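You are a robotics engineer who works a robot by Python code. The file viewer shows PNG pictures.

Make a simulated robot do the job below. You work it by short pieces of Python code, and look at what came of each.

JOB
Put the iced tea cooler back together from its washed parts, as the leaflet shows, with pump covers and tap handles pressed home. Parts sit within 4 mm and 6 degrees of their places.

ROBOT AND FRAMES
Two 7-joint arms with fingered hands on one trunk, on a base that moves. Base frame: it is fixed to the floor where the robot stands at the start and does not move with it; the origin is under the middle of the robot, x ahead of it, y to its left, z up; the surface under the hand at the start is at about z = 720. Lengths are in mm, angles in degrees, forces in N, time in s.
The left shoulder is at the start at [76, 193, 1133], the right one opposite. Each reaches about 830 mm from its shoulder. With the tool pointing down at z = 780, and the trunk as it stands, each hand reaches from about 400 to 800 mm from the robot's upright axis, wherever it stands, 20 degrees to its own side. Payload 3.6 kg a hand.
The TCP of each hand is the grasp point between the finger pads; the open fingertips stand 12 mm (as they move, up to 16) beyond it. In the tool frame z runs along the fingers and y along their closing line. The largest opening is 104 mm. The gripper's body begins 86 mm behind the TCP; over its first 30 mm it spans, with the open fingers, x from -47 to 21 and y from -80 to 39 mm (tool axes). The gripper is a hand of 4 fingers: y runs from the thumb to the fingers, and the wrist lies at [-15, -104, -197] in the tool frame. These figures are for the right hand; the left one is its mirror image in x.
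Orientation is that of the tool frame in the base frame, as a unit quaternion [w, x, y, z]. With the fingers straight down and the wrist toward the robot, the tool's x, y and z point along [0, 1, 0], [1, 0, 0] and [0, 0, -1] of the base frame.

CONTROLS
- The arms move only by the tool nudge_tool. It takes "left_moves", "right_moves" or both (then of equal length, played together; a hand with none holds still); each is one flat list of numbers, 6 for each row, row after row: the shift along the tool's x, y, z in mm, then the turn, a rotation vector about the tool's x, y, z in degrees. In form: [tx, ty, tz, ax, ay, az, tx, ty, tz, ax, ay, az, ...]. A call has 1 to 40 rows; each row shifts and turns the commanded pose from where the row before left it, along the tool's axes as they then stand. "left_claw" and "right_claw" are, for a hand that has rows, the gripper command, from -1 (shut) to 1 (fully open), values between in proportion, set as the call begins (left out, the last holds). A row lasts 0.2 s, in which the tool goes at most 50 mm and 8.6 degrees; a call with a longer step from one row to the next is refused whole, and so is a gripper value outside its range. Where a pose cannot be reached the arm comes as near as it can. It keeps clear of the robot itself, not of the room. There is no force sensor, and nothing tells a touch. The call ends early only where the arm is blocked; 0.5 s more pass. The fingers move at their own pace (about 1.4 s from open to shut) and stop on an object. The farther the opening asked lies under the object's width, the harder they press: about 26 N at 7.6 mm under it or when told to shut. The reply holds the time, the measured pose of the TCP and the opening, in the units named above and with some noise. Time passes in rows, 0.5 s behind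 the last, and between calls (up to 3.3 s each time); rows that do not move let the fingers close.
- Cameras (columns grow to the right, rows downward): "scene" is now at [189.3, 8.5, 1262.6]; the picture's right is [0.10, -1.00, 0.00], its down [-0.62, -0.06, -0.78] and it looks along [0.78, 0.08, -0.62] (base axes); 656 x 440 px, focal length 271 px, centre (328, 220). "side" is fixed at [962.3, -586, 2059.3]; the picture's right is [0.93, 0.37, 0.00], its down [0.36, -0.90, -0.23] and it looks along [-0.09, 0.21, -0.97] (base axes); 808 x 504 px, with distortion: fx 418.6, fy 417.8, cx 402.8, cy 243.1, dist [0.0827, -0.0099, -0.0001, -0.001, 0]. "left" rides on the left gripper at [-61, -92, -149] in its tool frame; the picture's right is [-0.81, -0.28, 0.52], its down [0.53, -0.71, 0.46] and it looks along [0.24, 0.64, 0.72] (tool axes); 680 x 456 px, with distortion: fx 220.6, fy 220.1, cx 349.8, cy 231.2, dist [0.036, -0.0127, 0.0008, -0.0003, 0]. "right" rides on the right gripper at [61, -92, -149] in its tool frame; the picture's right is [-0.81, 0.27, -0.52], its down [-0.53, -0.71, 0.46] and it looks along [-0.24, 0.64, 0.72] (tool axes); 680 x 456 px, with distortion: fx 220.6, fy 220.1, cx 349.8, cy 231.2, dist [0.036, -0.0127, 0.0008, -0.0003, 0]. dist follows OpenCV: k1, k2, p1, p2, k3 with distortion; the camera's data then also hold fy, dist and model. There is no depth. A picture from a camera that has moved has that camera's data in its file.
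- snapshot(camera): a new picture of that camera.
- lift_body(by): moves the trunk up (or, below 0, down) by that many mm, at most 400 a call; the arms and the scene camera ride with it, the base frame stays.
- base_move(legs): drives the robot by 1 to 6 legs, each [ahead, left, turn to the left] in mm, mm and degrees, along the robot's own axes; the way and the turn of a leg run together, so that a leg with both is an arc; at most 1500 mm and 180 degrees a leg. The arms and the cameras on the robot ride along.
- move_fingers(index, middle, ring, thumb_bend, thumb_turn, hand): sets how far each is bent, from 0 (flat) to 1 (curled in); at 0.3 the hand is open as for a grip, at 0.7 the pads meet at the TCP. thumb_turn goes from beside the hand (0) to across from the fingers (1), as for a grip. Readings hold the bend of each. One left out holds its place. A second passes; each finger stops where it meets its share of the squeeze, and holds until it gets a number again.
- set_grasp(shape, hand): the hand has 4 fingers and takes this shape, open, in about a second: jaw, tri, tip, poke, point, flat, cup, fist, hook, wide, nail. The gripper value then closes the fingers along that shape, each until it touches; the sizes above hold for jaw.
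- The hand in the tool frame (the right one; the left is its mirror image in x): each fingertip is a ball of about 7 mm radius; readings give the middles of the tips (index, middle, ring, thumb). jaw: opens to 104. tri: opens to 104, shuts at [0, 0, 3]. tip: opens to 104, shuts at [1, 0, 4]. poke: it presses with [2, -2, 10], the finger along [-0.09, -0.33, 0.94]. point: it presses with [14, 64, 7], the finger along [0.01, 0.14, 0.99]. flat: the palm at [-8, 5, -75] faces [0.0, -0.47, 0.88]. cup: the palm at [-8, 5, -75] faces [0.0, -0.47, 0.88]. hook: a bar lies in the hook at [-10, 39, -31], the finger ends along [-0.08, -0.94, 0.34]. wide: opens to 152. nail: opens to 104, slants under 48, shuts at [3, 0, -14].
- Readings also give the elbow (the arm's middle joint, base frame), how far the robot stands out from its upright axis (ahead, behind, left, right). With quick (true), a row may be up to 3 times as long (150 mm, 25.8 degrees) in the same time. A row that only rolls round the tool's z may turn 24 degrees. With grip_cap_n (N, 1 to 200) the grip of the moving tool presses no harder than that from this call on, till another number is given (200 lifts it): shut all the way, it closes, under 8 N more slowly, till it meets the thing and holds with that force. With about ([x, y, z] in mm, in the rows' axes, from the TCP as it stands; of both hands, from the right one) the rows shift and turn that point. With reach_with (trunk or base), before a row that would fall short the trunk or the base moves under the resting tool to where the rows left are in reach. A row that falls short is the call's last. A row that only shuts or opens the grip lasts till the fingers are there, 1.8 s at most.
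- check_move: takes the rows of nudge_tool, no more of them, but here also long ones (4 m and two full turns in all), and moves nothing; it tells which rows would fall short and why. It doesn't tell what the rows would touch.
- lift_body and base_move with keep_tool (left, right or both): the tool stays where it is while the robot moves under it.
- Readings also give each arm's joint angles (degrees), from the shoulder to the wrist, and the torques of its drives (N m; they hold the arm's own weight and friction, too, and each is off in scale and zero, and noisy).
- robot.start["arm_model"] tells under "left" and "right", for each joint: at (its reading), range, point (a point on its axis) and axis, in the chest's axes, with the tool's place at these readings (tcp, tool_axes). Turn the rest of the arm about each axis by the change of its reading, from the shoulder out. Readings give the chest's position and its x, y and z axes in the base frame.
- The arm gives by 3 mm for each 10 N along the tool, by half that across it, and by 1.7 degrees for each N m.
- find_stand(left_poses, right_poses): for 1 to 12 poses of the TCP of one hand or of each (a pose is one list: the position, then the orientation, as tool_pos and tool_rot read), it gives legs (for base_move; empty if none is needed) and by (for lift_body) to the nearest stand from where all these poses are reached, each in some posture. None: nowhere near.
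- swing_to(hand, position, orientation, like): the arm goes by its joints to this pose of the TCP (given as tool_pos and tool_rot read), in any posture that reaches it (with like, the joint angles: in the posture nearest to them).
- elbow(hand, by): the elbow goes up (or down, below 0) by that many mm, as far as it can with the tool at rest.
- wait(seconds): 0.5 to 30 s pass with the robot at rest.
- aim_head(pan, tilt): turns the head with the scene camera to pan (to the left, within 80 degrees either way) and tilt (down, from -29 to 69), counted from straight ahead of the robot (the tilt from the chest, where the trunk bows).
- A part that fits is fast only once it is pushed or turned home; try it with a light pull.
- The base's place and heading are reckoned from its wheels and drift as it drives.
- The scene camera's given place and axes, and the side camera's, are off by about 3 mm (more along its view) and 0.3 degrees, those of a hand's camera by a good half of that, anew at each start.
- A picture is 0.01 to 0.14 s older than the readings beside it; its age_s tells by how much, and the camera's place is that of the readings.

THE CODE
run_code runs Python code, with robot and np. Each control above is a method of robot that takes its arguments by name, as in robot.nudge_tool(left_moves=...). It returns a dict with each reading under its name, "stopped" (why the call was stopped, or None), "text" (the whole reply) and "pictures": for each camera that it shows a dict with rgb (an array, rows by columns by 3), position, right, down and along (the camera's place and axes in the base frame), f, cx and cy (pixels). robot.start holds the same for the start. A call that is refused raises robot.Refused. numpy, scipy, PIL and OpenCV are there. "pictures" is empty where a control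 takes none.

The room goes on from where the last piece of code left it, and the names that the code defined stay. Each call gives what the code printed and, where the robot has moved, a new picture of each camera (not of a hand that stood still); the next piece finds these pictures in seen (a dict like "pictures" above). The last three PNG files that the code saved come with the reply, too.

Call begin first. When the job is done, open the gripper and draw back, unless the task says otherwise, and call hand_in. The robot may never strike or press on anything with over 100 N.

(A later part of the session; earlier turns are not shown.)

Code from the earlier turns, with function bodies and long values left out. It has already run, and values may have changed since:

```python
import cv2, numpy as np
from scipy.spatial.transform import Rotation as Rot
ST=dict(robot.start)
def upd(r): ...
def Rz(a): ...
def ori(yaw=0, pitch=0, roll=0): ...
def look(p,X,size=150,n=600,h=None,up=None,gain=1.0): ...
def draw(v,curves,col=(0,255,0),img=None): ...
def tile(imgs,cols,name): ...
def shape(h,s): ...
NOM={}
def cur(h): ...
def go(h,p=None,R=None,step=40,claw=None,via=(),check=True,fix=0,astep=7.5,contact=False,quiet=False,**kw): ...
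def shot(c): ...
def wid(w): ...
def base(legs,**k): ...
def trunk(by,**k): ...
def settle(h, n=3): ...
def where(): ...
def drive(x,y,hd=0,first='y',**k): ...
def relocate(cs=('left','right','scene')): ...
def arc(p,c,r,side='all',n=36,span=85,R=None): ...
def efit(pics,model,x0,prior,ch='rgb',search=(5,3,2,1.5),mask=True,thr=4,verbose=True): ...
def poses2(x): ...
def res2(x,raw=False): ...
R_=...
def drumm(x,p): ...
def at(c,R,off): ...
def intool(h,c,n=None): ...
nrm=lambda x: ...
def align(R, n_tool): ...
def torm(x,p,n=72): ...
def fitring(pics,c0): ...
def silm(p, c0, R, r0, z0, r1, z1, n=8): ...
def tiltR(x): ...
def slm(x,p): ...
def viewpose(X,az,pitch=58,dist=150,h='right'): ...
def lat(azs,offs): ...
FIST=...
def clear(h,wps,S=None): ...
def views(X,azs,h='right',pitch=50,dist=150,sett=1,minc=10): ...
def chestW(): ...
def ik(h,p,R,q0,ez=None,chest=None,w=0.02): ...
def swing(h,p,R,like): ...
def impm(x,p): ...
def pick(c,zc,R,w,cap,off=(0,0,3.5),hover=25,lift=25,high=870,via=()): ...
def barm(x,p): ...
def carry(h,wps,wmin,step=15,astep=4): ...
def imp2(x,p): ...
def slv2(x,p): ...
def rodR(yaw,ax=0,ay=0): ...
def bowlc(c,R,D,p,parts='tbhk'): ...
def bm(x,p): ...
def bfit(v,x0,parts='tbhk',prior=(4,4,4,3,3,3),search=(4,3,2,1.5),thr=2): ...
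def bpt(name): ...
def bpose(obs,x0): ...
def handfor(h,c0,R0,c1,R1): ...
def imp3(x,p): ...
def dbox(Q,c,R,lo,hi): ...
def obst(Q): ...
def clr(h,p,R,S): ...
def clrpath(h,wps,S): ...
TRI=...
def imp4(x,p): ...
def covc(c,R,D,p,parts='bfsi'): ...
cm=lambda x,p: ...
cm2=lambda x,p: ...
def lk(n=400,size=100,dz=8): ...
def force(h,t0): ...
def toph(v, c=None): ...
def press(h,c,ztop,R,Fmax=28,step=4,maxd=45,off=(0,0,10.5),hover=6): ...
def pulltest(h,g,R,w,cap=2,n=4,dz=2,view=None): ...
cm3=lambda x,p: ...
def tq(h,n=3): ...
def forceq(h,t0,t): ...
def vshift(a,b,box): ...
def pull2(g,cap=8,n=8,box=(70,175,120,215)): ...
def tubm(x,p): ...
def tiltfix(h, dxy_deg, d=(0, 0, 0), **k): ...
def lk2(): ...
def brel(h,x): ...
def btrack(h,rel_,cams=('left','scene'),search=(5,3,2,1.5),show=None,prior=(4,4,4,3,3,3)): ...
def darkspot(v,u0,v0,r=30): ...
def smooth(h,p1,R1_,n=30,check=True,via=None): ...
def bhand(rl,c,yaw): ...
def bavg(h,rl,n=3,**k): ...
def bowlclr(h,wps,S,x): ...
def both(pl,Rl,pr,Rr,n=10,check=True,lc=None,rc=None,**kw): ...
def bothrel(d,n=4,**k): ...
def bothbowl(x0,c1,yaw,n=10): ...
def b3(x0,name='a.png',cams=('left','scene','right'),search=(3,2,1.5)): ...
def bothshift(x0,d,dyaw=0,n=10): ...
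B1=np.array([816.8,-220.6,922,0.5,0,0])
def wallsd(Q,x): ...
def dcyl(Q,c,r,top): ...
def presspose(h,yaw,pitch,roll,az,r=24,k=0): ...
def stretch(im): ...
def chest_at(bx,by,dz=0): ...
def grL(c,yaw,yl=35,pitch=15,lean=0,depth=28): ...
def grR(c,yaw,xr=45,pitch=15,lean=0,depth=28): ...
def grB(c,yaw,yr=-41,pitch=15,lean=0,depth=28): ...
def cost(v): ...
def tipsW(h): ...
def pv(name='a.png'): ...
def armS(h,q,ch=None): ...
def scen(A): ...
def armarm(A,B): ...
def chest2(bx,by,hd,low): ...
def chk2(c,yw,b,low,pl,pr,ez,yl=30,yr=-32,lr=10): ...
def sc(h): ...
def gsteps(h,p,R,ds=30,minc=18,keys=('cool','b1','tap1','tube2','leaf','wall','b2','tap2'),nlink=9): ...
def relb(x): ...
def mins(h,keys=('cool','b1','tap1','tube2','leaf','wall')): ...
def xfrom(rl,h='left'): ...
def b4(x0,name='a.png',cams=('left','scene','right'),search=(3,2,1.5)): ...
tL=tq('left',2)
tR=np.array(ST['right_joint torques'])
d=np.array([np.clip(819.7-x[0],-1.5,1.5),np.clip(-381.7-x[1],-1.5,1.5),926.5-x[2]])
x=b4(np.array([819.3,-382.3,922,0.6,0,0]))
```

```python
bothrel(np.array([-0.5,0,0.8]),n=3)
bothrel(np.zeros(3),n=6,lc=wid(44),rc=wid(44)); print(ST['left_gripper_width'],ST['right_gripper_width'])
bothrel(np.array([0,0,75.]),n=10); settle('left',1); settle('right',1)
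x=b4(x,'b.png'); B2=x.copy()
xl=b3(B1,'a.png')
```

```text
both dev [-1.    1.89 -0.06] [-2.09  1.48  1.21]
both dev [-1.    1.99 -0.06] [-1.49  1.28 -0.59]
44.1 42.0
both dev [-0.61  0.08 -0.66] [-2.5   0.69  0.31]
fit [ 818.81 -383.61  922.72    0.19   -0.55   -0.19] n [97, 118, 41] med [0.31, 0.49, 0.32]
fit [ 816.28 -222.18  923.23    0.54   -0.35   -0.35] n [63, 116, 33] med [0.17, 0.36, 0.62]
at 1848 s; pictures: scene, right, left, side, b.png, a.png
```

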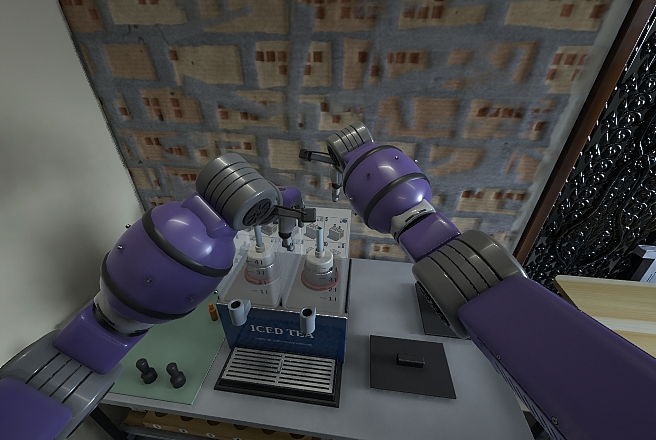

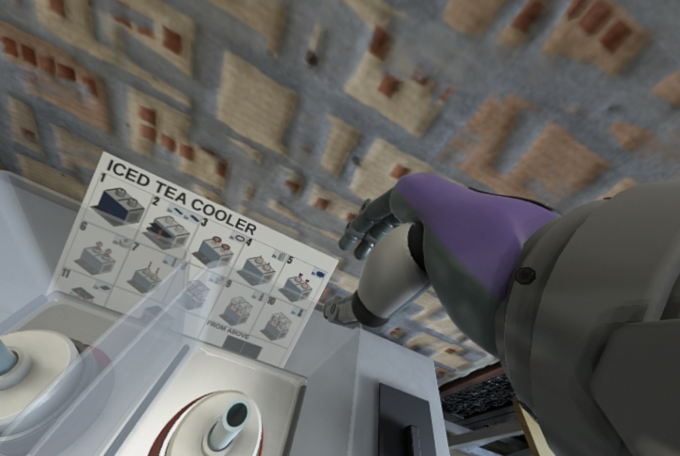

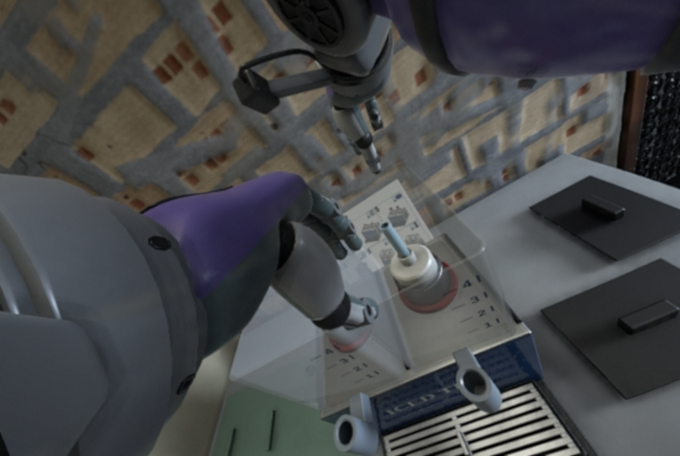

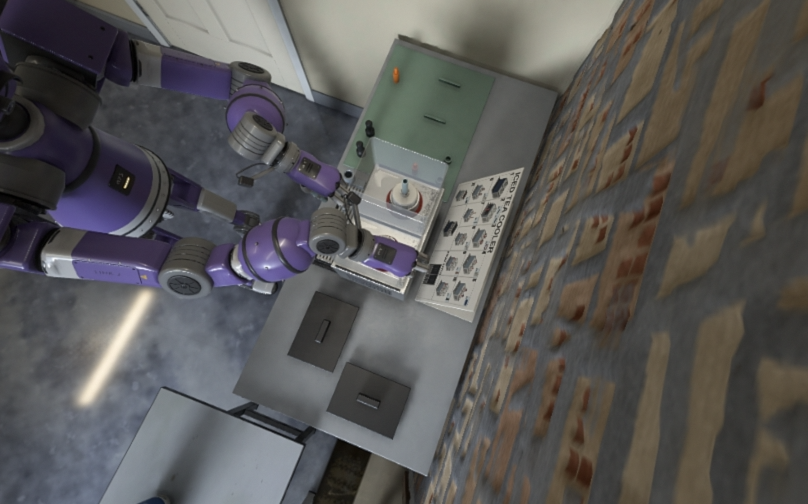

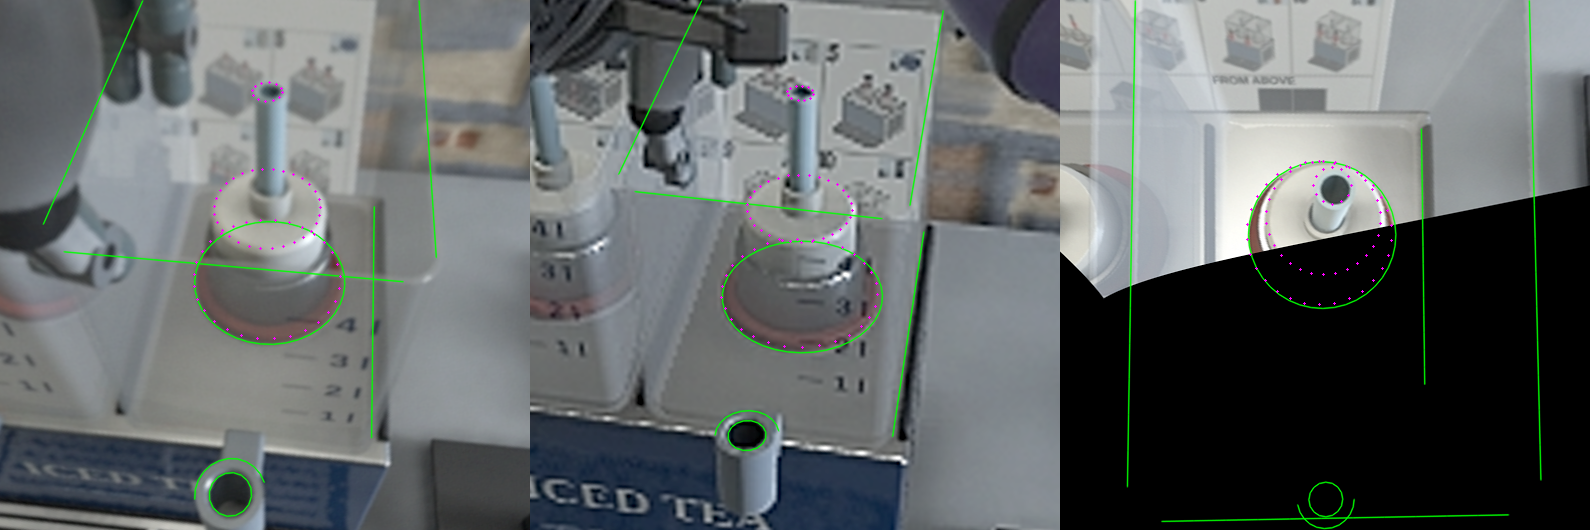

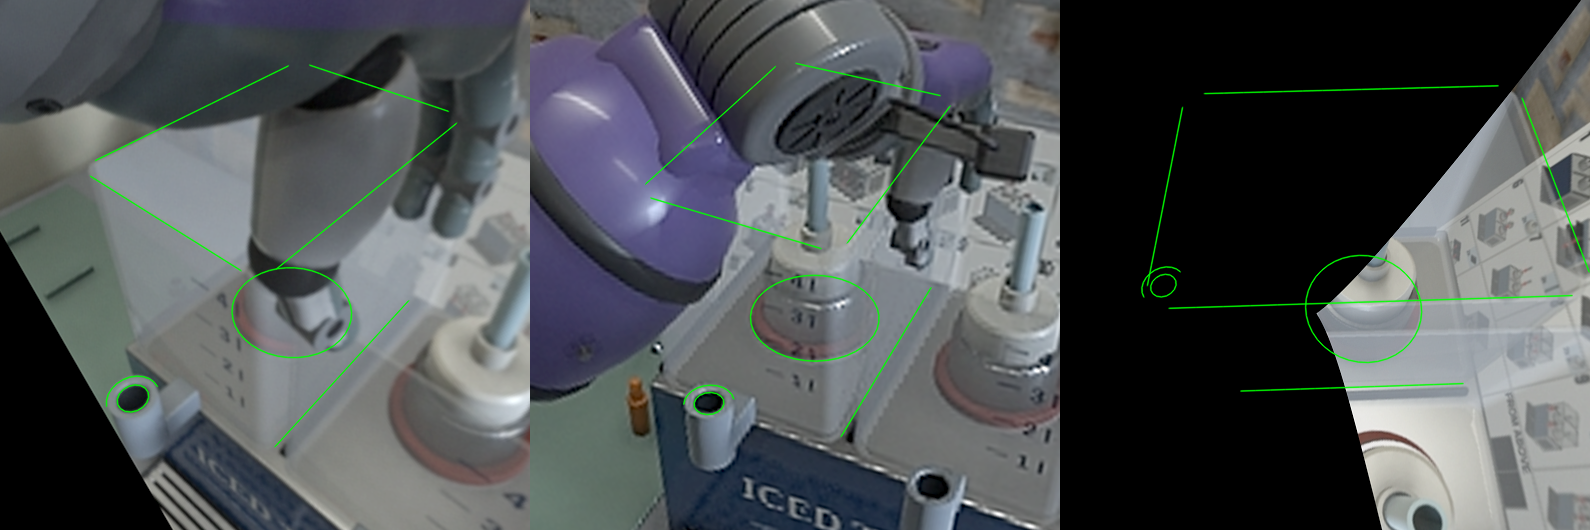

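```python
B1=np.array([816.6,-221.2,922.3,0.5,0,0]); B2=np.array([818.5,-382.6,922.3,0.2,0,0])
def handS(h,p,R,S):
    S=S.copy()
    if h=='left': S[:,0]*=-1
    return np.c_[np.array(p)+S[:,:3]@R.T,S[:,3]]
def pathclr(h,wps,S=None,keys=None):
    S=TRI if S is None else S
    p0,R0=cur(h); m=(1e9,)
    for j,(p1,R1_) in enumerate(wps):
        rv=Rot.from_matrix(R0.T@R1_).as_rotvec()
        for s in np.linspace(0,1,12)[1:]:
            d=scen(handS(h,p0+(np.array(p1)-p0)*s,R0@Rot.from_rotvec(rv*s).as_matrix(),S))
            m=min(m,min((v[0],k,v[1],j) for k,v in d.items() if keys is None or k in keys))
        p0,R0=np.array(p1),R1_
    return m
def sgo(h,wps,S=None,minc=15,step=30,astep=6,**k):
    c=pathclr(h,wps,S); print('clr',c)
    if c[0]<minc: raise RuntimeError('too close')
    go(h,*wps[-1],via=wps[:-1],step=step,astep=astep,quiet=True,**k)
    print(h,ST[h+'_joint angles'],ST[h+'_elbow'],mins(h,('cool','b1','tap1','b2','tap2','leaf','wall')))
sgo('right',[(np.array([880,-520,1180.]),ori(5,25)),(np.array([720,-780,1120.]),ori(5,35))])
sgo('left',[(np.array([660,-260,1180.]),ori(0,30)),(np.array([640,-200,1160.]),ori(0,35))])
```

```text
clr (30, 'b2', 2, 0)
right [-3.2, 61.8, 11.8, 124.2, 22.7, -43.8, 44.5] [282.2, -947.2, 1164.4] (301, 'b2', 25)
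clr (49, 'b2', 2, 0)
left [31.2, 52.3, -18.9, 129.9, 23.8, -58.9, 39.9] [221.3, -40.8, 1137.6] (76, 'b1', 10)
at 1853 s; pictures: scene, right, left, side
```

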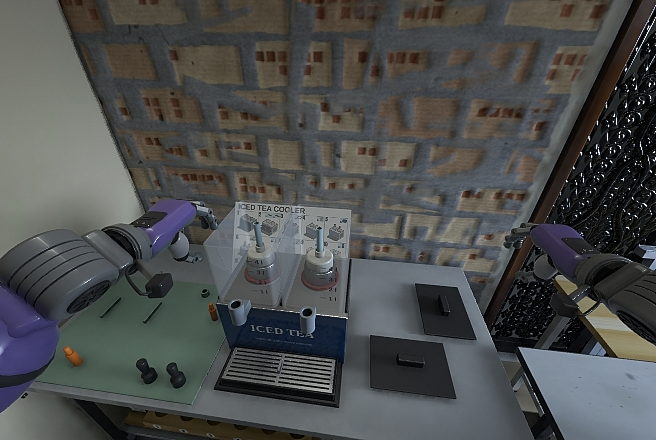

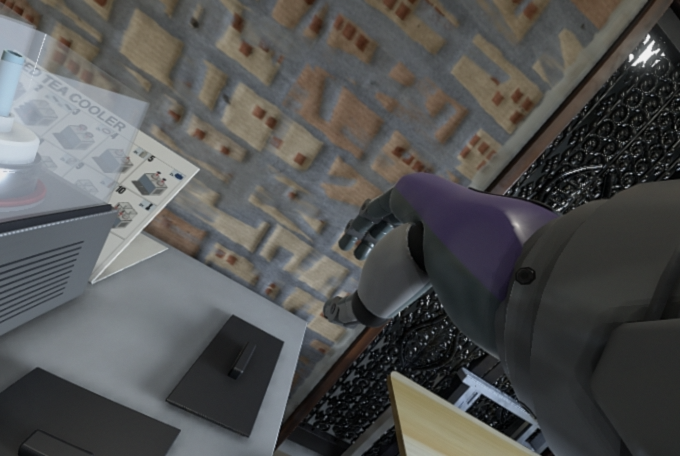

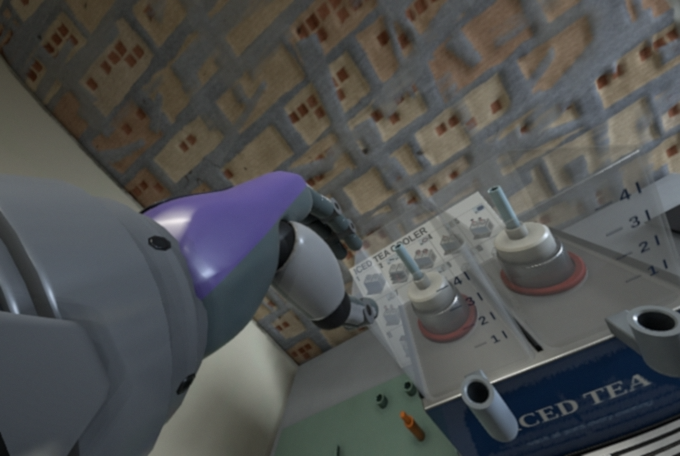

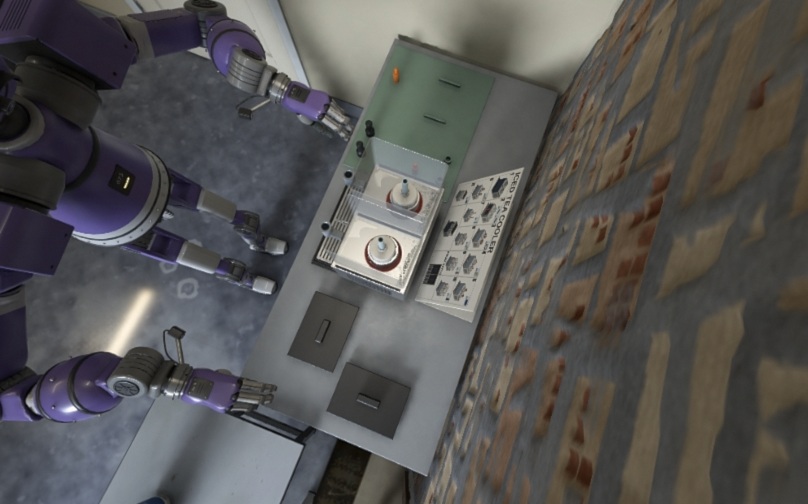

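```python
x0_,y0_,h0_=where(); d=Rz(-h0_)@np.array([95-x0_,0,0])
base([[float(d[0]),float(d[1]),0],[0,0,float(-h0_)]])
print(where(),cur('left')[0],cur('right')[0],ST['left_elbow'],ST['right_elbow'])
drive(95,-150,0,first='d')
trunk(-95)
upd(robot.aim_head(pan=8,tilt=38))
relocate()
print(cur('left')[0],cur('right')[0],ST['left_elbow'],ST['right_elbow'])
```

```text
base None [100.0, -483.9, 0.6]
(np.float64(96.49489939012278), np.float64(-488.92864189403974), np.float64(0.20072268774078944)) [ 594.58 -279.49 1160.  ] [ 574.   -863.56 1121.  ] [205.4, -53.0, 1138.3] [116.2, -953.9, 1162.3]
base None [96.7, -147.7, 1.0]
trunk None [141.5, -149.7, 1215.3] [-437.0, 99.0]
left 3106; right 2084; scene 4874; reloc [ 1.4  -0.8  -0.   -0.    0.   -0.43] med px 0.4 0.12
where [  97.3  -148.51    0.17]
[ 593.89   59.54 1065.12] [ 572.78 -522.4  1027.12] [219.4, 278.2, 1007.1] [121.1, -588.5, 1019.3]
at 1866 s; pictures: scene, right, left, side
```

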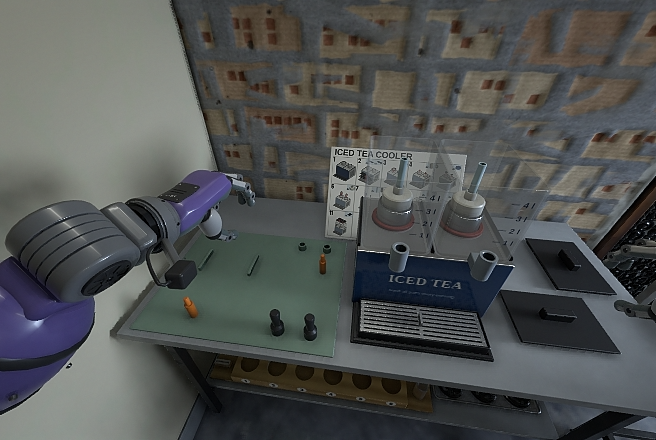

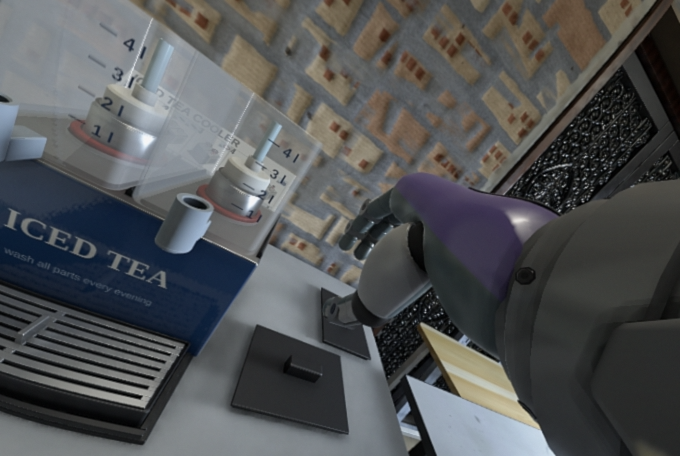

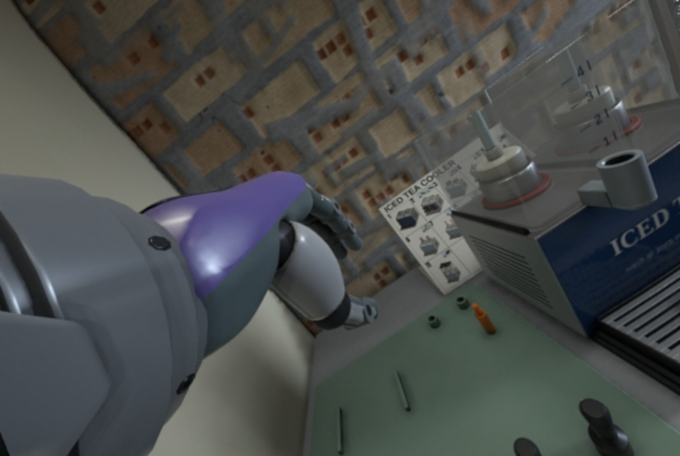

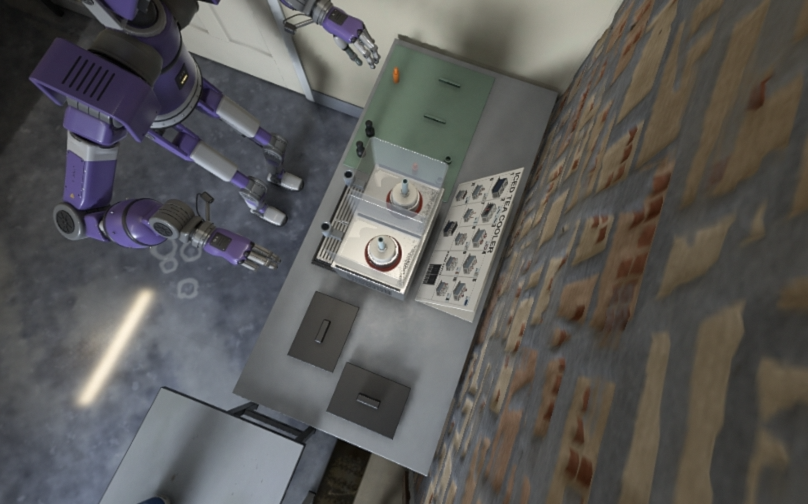

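```python
shape('right','fist')
T1=B1[:3]+Rz(B1[3])@[-165.3,0,55]; T2=B2[:3]+Rz(B2[3])@[-165.3,0,55]; print(T1,T2)
qn=np.array(ST['right_joint angles'])
for T in(T1,T2):
  for az in(-10,15,40,65):
    for pitch,dist in((50,160),(50,200),(35,200)):
        p,R=viewpose(T,az,pitch,dist,'right'); d=scen(handS('right',p,R,FIST)); c=min((v[0],k,v[1]) for k,v in d.items())
        q,e,el=ik('right',p,R,np.array([40,25,-30,110,5,-30,35.])); print(az,pitch,dist,c,e,np.round(q),np.round(p+R@NOM['right'][0]))
```

```text
[ 651.31 -222.64  977.3 ] [ 653.2  -383.18  977.3 ]
-10 50 160 (63, 'tap2', 2) 0.0 [ 30.   3. -27. 127. -69. -78.  48.] [ 507. -197. 1041.]
-10 50 200 (98, 'tap2', 2) 0.0 [ 26.   0. -29. 134. -73. -79.  43.] [ 471. -191. 1057.]
-10 35 200 (89, 'tap2', 2) 0.0 [ 35.  -6. -25. 134. -65. -94.  32.] [ 492. -195. 1095.]
15 50 160 (26, 'b2', 0) 0.0 [ 30.  14. -13. 127. -32. -55.  38.] [ 510. -261. 1041.]
15 50 200 (61, 'b2', 0) 0.0 [ 26.  15. -11. 136. -29. -58.  35.] [ 474. -270. 1057.]
15 35 200 (52, 'b2', 0) 0.0 [ 39.  20. -15. 135. -20. -85.  35.] [ 495. -264. 1095.]
40 50 160 (-22, 'b2', 0) 0.0 [ 41.  35. -17. 113.   3. -33.  35.] [ 539. -317. 1041.]
40 50 200 (-6, 'b2', 0) 0.0 [ 36.  41. -12. 120.   7. -34.  37.] [ 511. -340. 1057.]
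40 35 200 (-16, 'b2', 0) 0.0 [ 47.  43. -18. 120.  16. -58.  35.] [ 528. -326. 1095.]
65 50 160 (-30, 'b2', 5) 0.1 [ 54.  29. -13.  89.  78. -33. -40.] [ 589. -356. 1041.]
65 50 200 (-30, 'b2', 5) 0.0 [ 51.  30.  -6.  92.  79. -38. -41.] [ 574. -389. 1057.]
65 35 200 (-30, 'b2', 5) 0.0 [ 63.  44. -27.  95.  62. -39.  -7.] [ 583. -369. 1095.]
-10 50 160 (90, 'b2', 2) 0.0 [ 24.  12.   3. 131. -43. -61.  41.] [ 509. -358. 1041.]
-10 50 200 (122, 'b2', 2) 0.0 [ 20.  10.   5. 139. -41. -63.  36.] [ 473. -351. 1057.]
-10 35 200 (118, 'b2', 2) 0.0 [ 31.  18.   1. 139. -31. -91.  34.] [ 494. -355. 1095.]
15 50 160 (53, 'b2', 2) 0.0 [ 24.  32.   9. 120.  -6. -40.  37.] [ 512. -421. 1041.]
15 50 200 (84, 'b2', 2) 0.0 [ 17.  33.  16. 127.  -1. -42.  34.] [ 476. -431. 1057.]
15 35 200 (81, 'b2', 2) 0.0 [ 26.  42.  10. 128.   8. -66.  37.] [ 497. -425. 1095.]
40 50 160 (25, 'b2', 2) 0.0 [ 37.  61. -15.  99.  18.  -9.  43.] [ 541. -477. 1041.]
40 50 200 (51, 'b2', 2) 0.0 [ 26.  66.  -5. 103.  20.  -7.  46.] [ 513. -501. 1057.]
40 35 200 (49, 'b2', 2) 0.0 [ 41.  73. -18. 105.  39. -26.  37.] [ 529. -487. 1095.]
65 50 160 (-9, 'b2', 2) 0.0 [ 60.  25.  17.  69.  86. -62. -66.] [ 591. -516. 1041.]
65 50 200 (24, 'b2', 2) 0.0 [ 60.  28.  20.  68.  87. -66. -65.] [ 576. -549. 1057.]
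65 35 200 (20, 'b2', 2) 0.0 [ 61.  38.   5.  74.  78. -61. -45.] [ 585. -530. 1095.]
at 1867 s; pictures: scene, right, side
```

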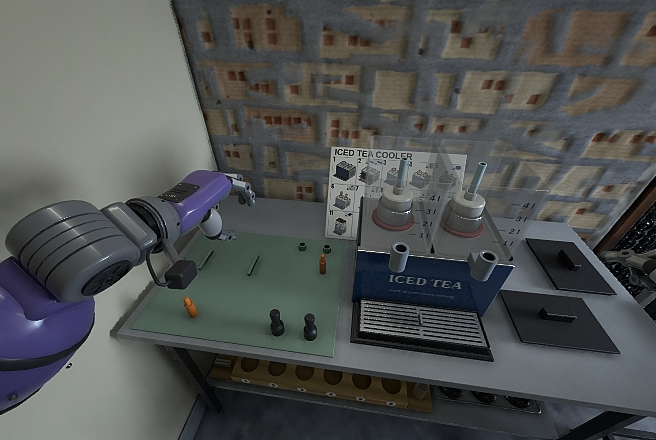

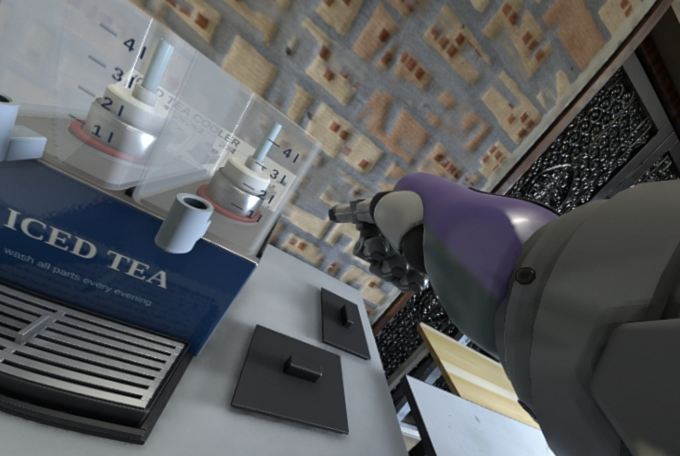

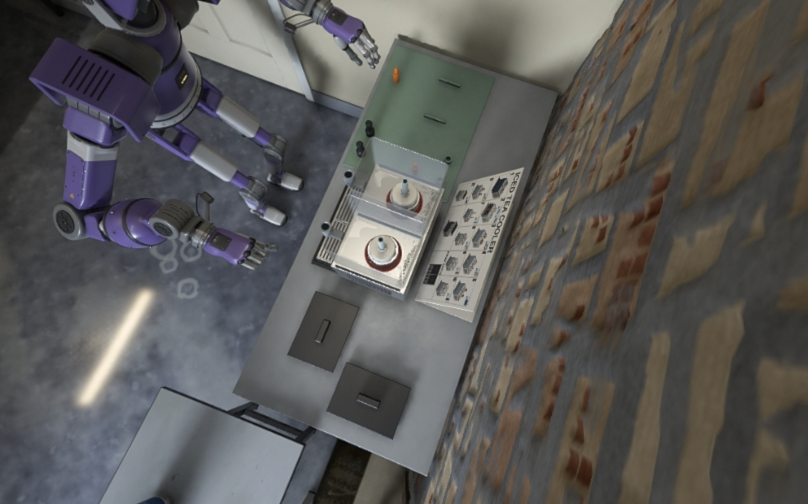

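```python
print(ST['right_shape'],ST['right_bend'],ST['right_fingertips'])
upd(robot.wait(seconds=1)); print(ST['right_bend'],ST['right_fingertips'])
shape('right','jaw'); shape('right','fist'); print(ST['right_bend'],ST['right_fingertips']); print(FIST)
```

```text
fist [0.96, 0.98, 0.96, 0.0, 0.34] [[6.8, -4.2, -51.3], [-8.6, -7.7, -54.2], [-25.3, -11.6, -57.2], [30.4, 31.5, -22.0]]
[1.0, 1.0, 1.0, 0.85, 0.85] [[4.6, -4.6, -57.7], [-8.6, -6.9, -58.2], [-25.1, -9.7, -62.0], [18.9, 17.9, -19.7]]
[0.96, 0.98, 0.97, 0.0, 0.36] [[7.2, -4.8, -51.9], [-9.9, -7.3, -54.5], [-25.4, -9.7, -58.4], [30.2, 31.3, -21.4]]
[[   0.   20.  -30.   22.]
 [ -25.   15.  -35.   22.]
 [  15.   15.  -25.   15.]
 [   0.  -30.  -55.   22.]
 [   0.  -40.  -85.   22.]
 [ -20.  -10.  -80.   30.]
 [ -12.  -45. -120.   38.]
 [ -15.  -70. -155.   45.]
 [ -15. -104. -197.   52.]
 [  61.  -92. -149.   24.]
 [  30. -100. -175.   20.]]
at 1871 s; pictures: scene, side
```

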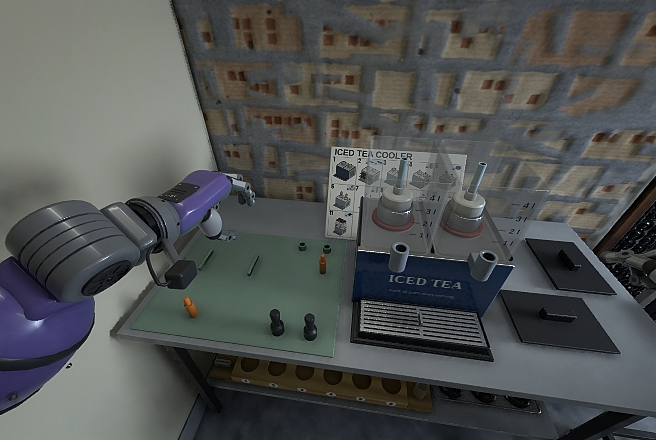

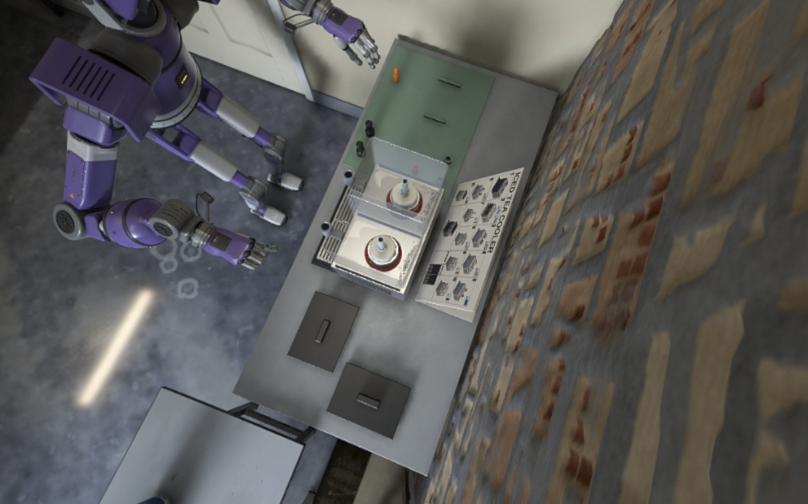

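```python
upd(robot.wait(seconds=1))
def rview(X,az,pitch=50,dist=160,minc=15,via=()):
    p,R=viewpose(X,az,pitch,dist,'right'); sgo('right',list(via)+[(p,R)],FIST,minc=minc); settle('right',2); return shot('right')
vt=[rview(T2,45,50,180),rview(T2,10,50,160),rview(T1,10,50,160),rview(T1,-10,35,170)]
def tapm(x,p):
    c=np.array(x[:3]); ro,ri=x[3:5]
    return [arc(p,c,ri,'all',n=14),arc(p,c,ro,'far',n=12)]+silm(p,c,np.eye(3),ro+0.5,-42,ro+0.5,-4,n=10)
tile([look(v,T-[0,0,15],110,450,gain=1.2) for v,T in zip(vt,(T2,T2,T1,T1))],4,'a.png')
```

```text
clr (33, 'b2', 2, 0)
right [44.3, 68.8, -25.9, 95.0, 53.6, -0.1, 16.2] [236.0, -624.6, 1097.6] (36, 'b2', 12)
clr (34, 'b2', 2, 0)
right [26.4, 15.1, 16.3, 123.0, -4.1, -42.6, 17.2] [201.3, -430.7, 910.8] (62, 'b2', 12)
clr (37, 'b2', 0, 0)
right [30.2, 13.2, -16.0, 128.3, -40.2, -60.3, 41.9] [220.9, -405.1, 902.1] (7, 'tap2', 11)
clr (43, 'b2', 0, 0)
right [41.4, 6.6, -29.9, 128.4, -56.3, -102.8, 43.3] [275.5, -361.8, 913.8] (47, 'tap2', 9)
at 1887 s; pictures: scene, right, side, a.png
```

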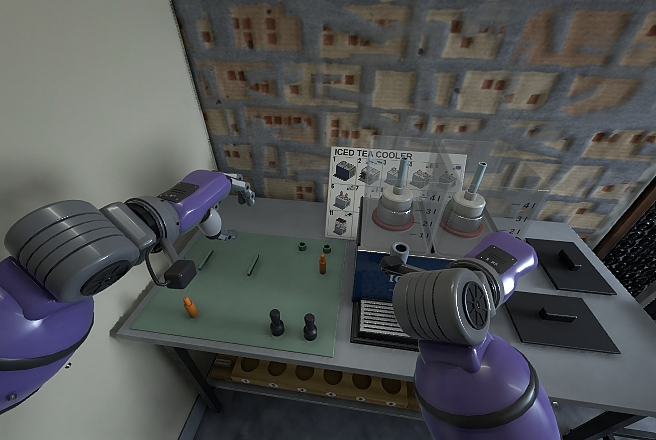

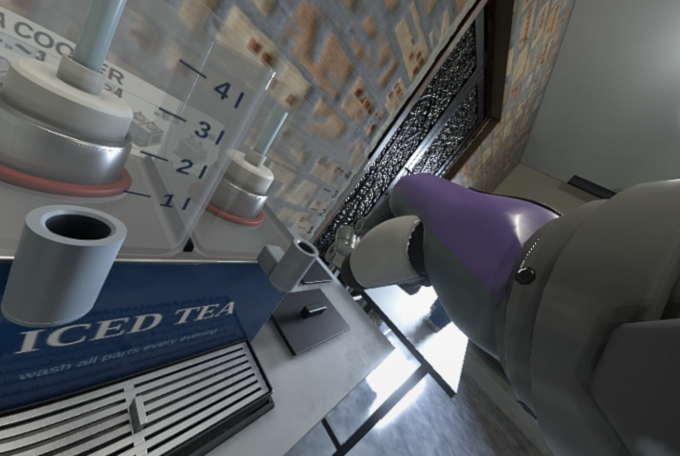

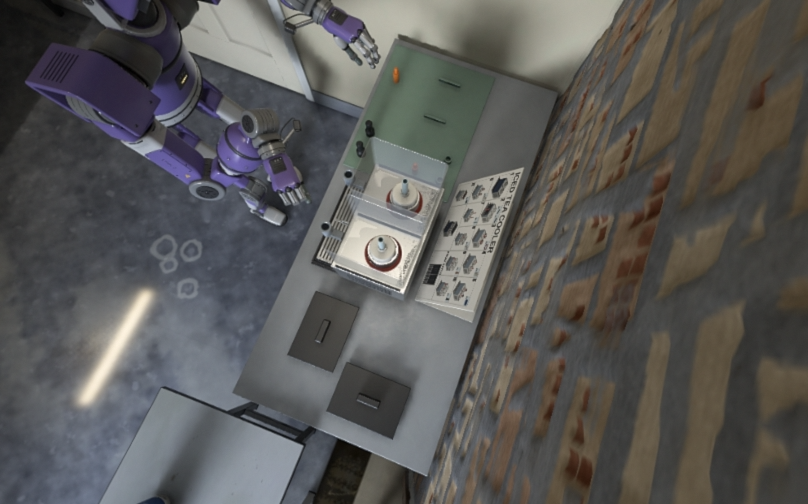

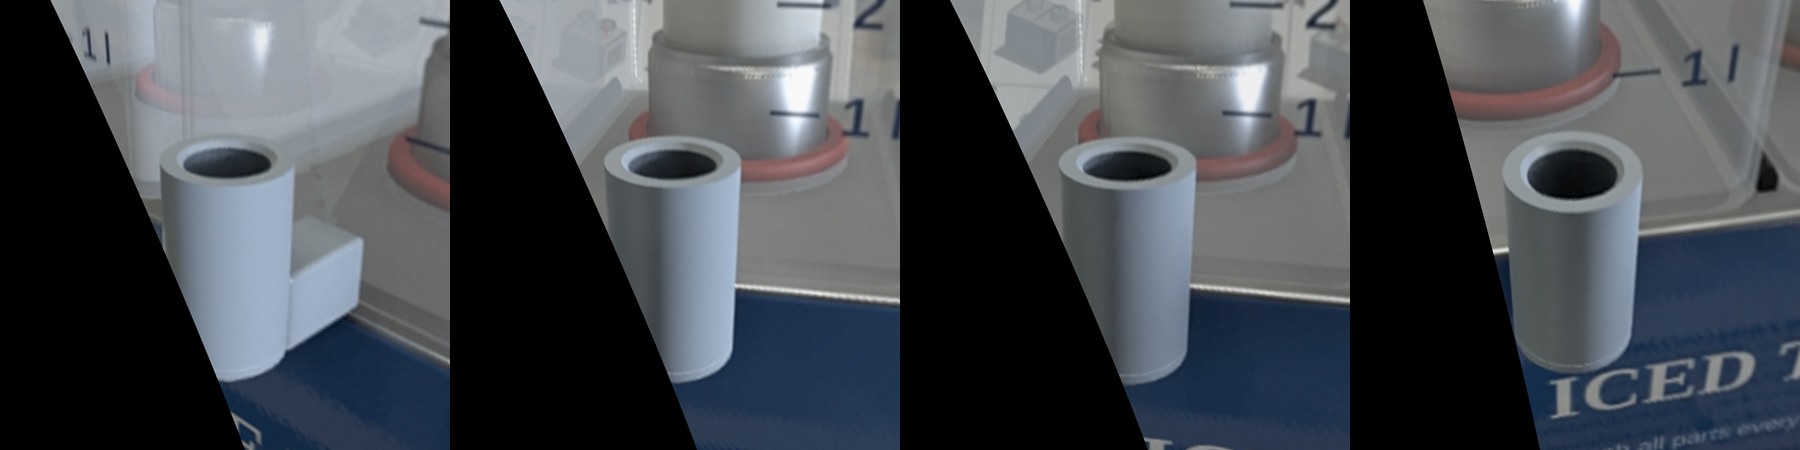

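```python
def tapm(x,p):
    c=np.array(x[:3]); ro,ri=x[3:5]
    return [arc(p,c-[0,0,1.5],ri,'far',n=12,span=70),arc(p,c,ro,'all',n=16)]+silm(p,c,np.eye(3),ro,-42,ro,-4,n=10)
xT2=efit(vt[:2],tapm,[*T2,15.7,10.2],(5,5,5,2,2)); xT1=efit(vt[2:],tapm,[*T1,15.7,10.2],(5,5,5,2,2))
xT1b=efit(vt[2:]+vt[:2],tapm,xT1,(5,5,5,2,2),search=(3,2,1.5))
tile([draw(look(v,T-[0,0,15],90,450,gain=1.2),tapm(x_,v)) for v,T,x_ in zip(vt,(T2,T2,T1,T1),(xT2,xT2,xT1,xT1))],4,'a.png')
sgo('right',[(np.array([570,-470,1040.]),ori(0,45))],FIST)
R_=ori(-25,20)
vl=[]
for p in([700,0,900],[760,-20,870]):
    sgo('left',[(np.array(p,float),R_)]); settle('left',2); vl.append(shot('left'))
tile([look(v,[787,-47,765],130,600,gain=1.3) for v in vl],2,'b.png')
```

```text
fit [ 654.62 -382.28  975.35   15.97   12.72] n [33, 34] med [0.26, 0.21]
fit [ 654.16 -222.55  978.06   16.32   10.01] n [56, 54] med [0.18, 0.79]
fit [ 653.85 -222.51  978.17   16.33   10.06] n [55, 57, 2, 0] med [0.21, 0.72, 0.48, None]
clr (62, 'tap2', 2, 0)
right hand would fall short: row 3, 4 (row 3: joint 4 at its end (1 is at the shoulder); short by 29.0 mm and 12.0 degrees; another posture of the arm reaches the last pose; with reach_with the robot looks for a place from which the rows are in reach)
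right fingertips at the last pose, as now bent (base frame): [[529.0, -459.0, 1078.0], [528.0, -474.0, 1076.0], [523.0, -489.0, 1077.0], [573.0, -445.0, 1066.0]]
Traceback (most recent call last):
  File "code242", line 7, in <module>
    sgo('right',[(np.array([570,-470,1040.]),ori(0,45))],FIST)
    ~~~^^^^^^^^^^^^^^^^^^^^^^^^^^^^^^^^^^^^^^^^^^^^^^^^^^^^^^^
  File "code237", line 19, in sgo
    go(h,*wps[-1],via=wps[:-1],step=step,astep=astep,quiet=True,**k)
    ~~^^^^^^^^^^^^^^^^^^^^^^^^^^^^^^^^^^^^^^^^^^^^^^^^^^^^^^^^^^^^^^
  File "code27", line 48, in go
    print(t); raise RuntimeError('short')
              ^^^^^^^^^^^^^^^^^^^^^^^^^^^
RuntimeError: short
at 1887 s; pictures: scene, side, a.png
```

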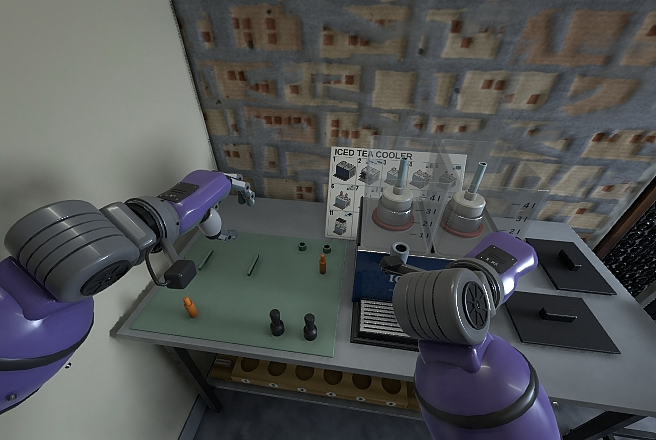

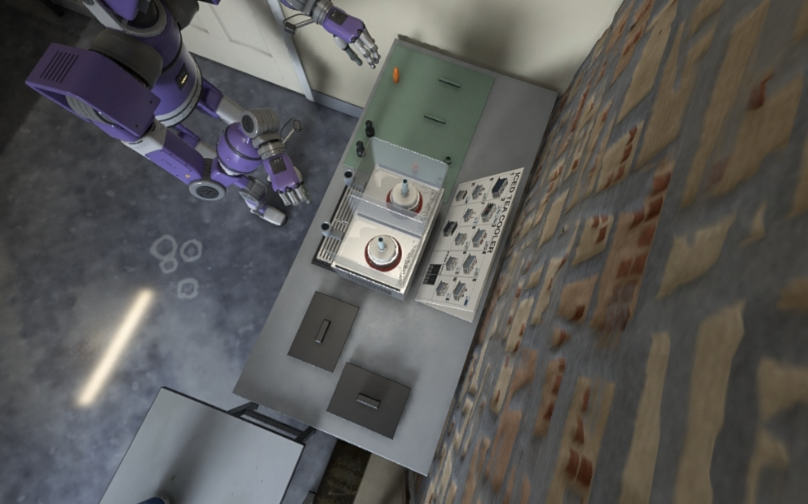

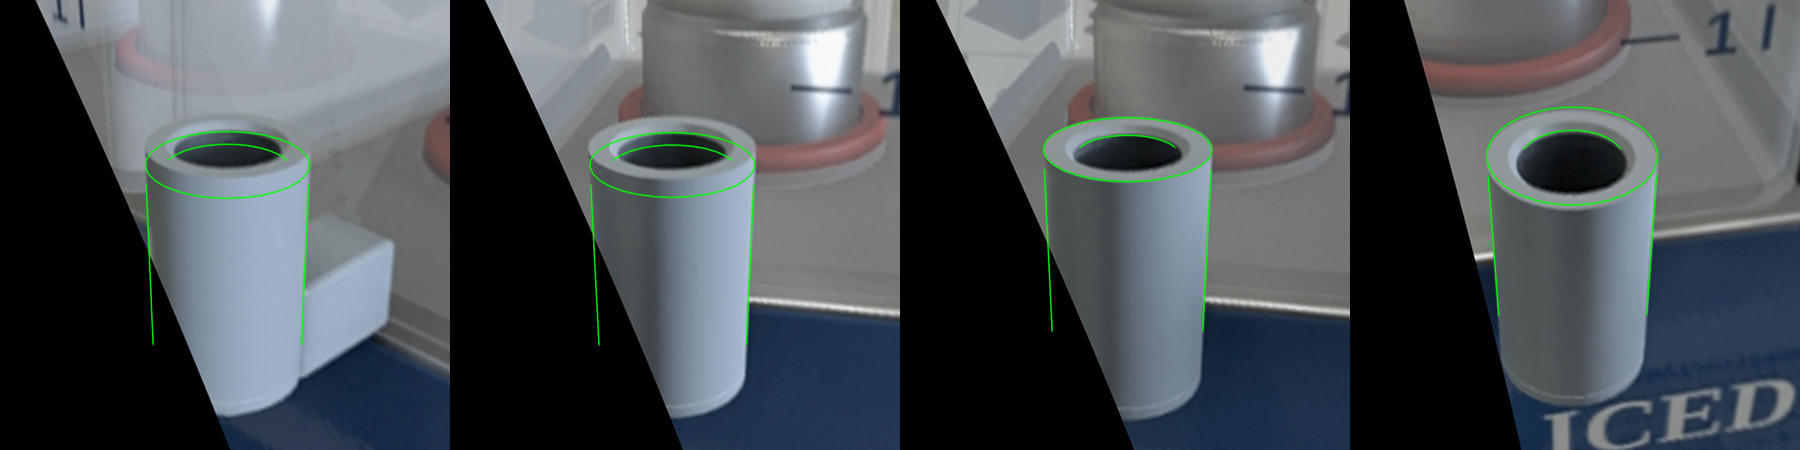

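```python
xT2=efit(vt[:2],tapm,[654.6,-382.3,978.6,16.3,10.1],(5,5,5,0.3,0.3),search=(2.5,2,1.5))
tile([draw(look(v,T-[0,0,15],90,450,gain=1.2),tapm(x_,v)) for v,T,x_ in zip(vt,(T2,T2,T1,T1),(xT2,xT2,xT1,xT1))],4,'a.png')
p,R=viewpose(T2,10,50,170,'right'); sgo('right',[(p,R)],FIST)
R_=ori(-25,20)
vl=[]
for p in([700,0,900],[760,-20,870]):
    sgo('left',[(np.array(p,float),R_)]); settle('left',2); vl.append(shot('left'))
tile([look(v,[787,-47,765],130,600,gain=1.3) for v in vl],2,'b.png')
```

```text
fit [ 654.66 -382.23  979.05   16.02   10.22] n [53, 56] med [0.47, 0.15]
clr (53, 'tap2', 2, 0)
right [19.9, 42.5, 3.0, 125.7, -17.7, -50.7, 56.7] [174.7, -552.8, 975.5] (69, 'b2', 12)
clr (104, 'cool', 3, 0)
left [53.4, 36.9, -31.1, 100.6, 38.3, -48.5, 9.2] [297.3, 221.0, 989.1] (106, 'cool', 12)
clr (83, 'cool', 3, 0)
left [62.2, 27.3, -35.7, 80.6, 40.1, -42.3, 1.4] [345.5, 176.9, 993.4] (82, 'cool', 12)
at 1897 s; pictures: scene, right, left, side, a.png, b.png
```

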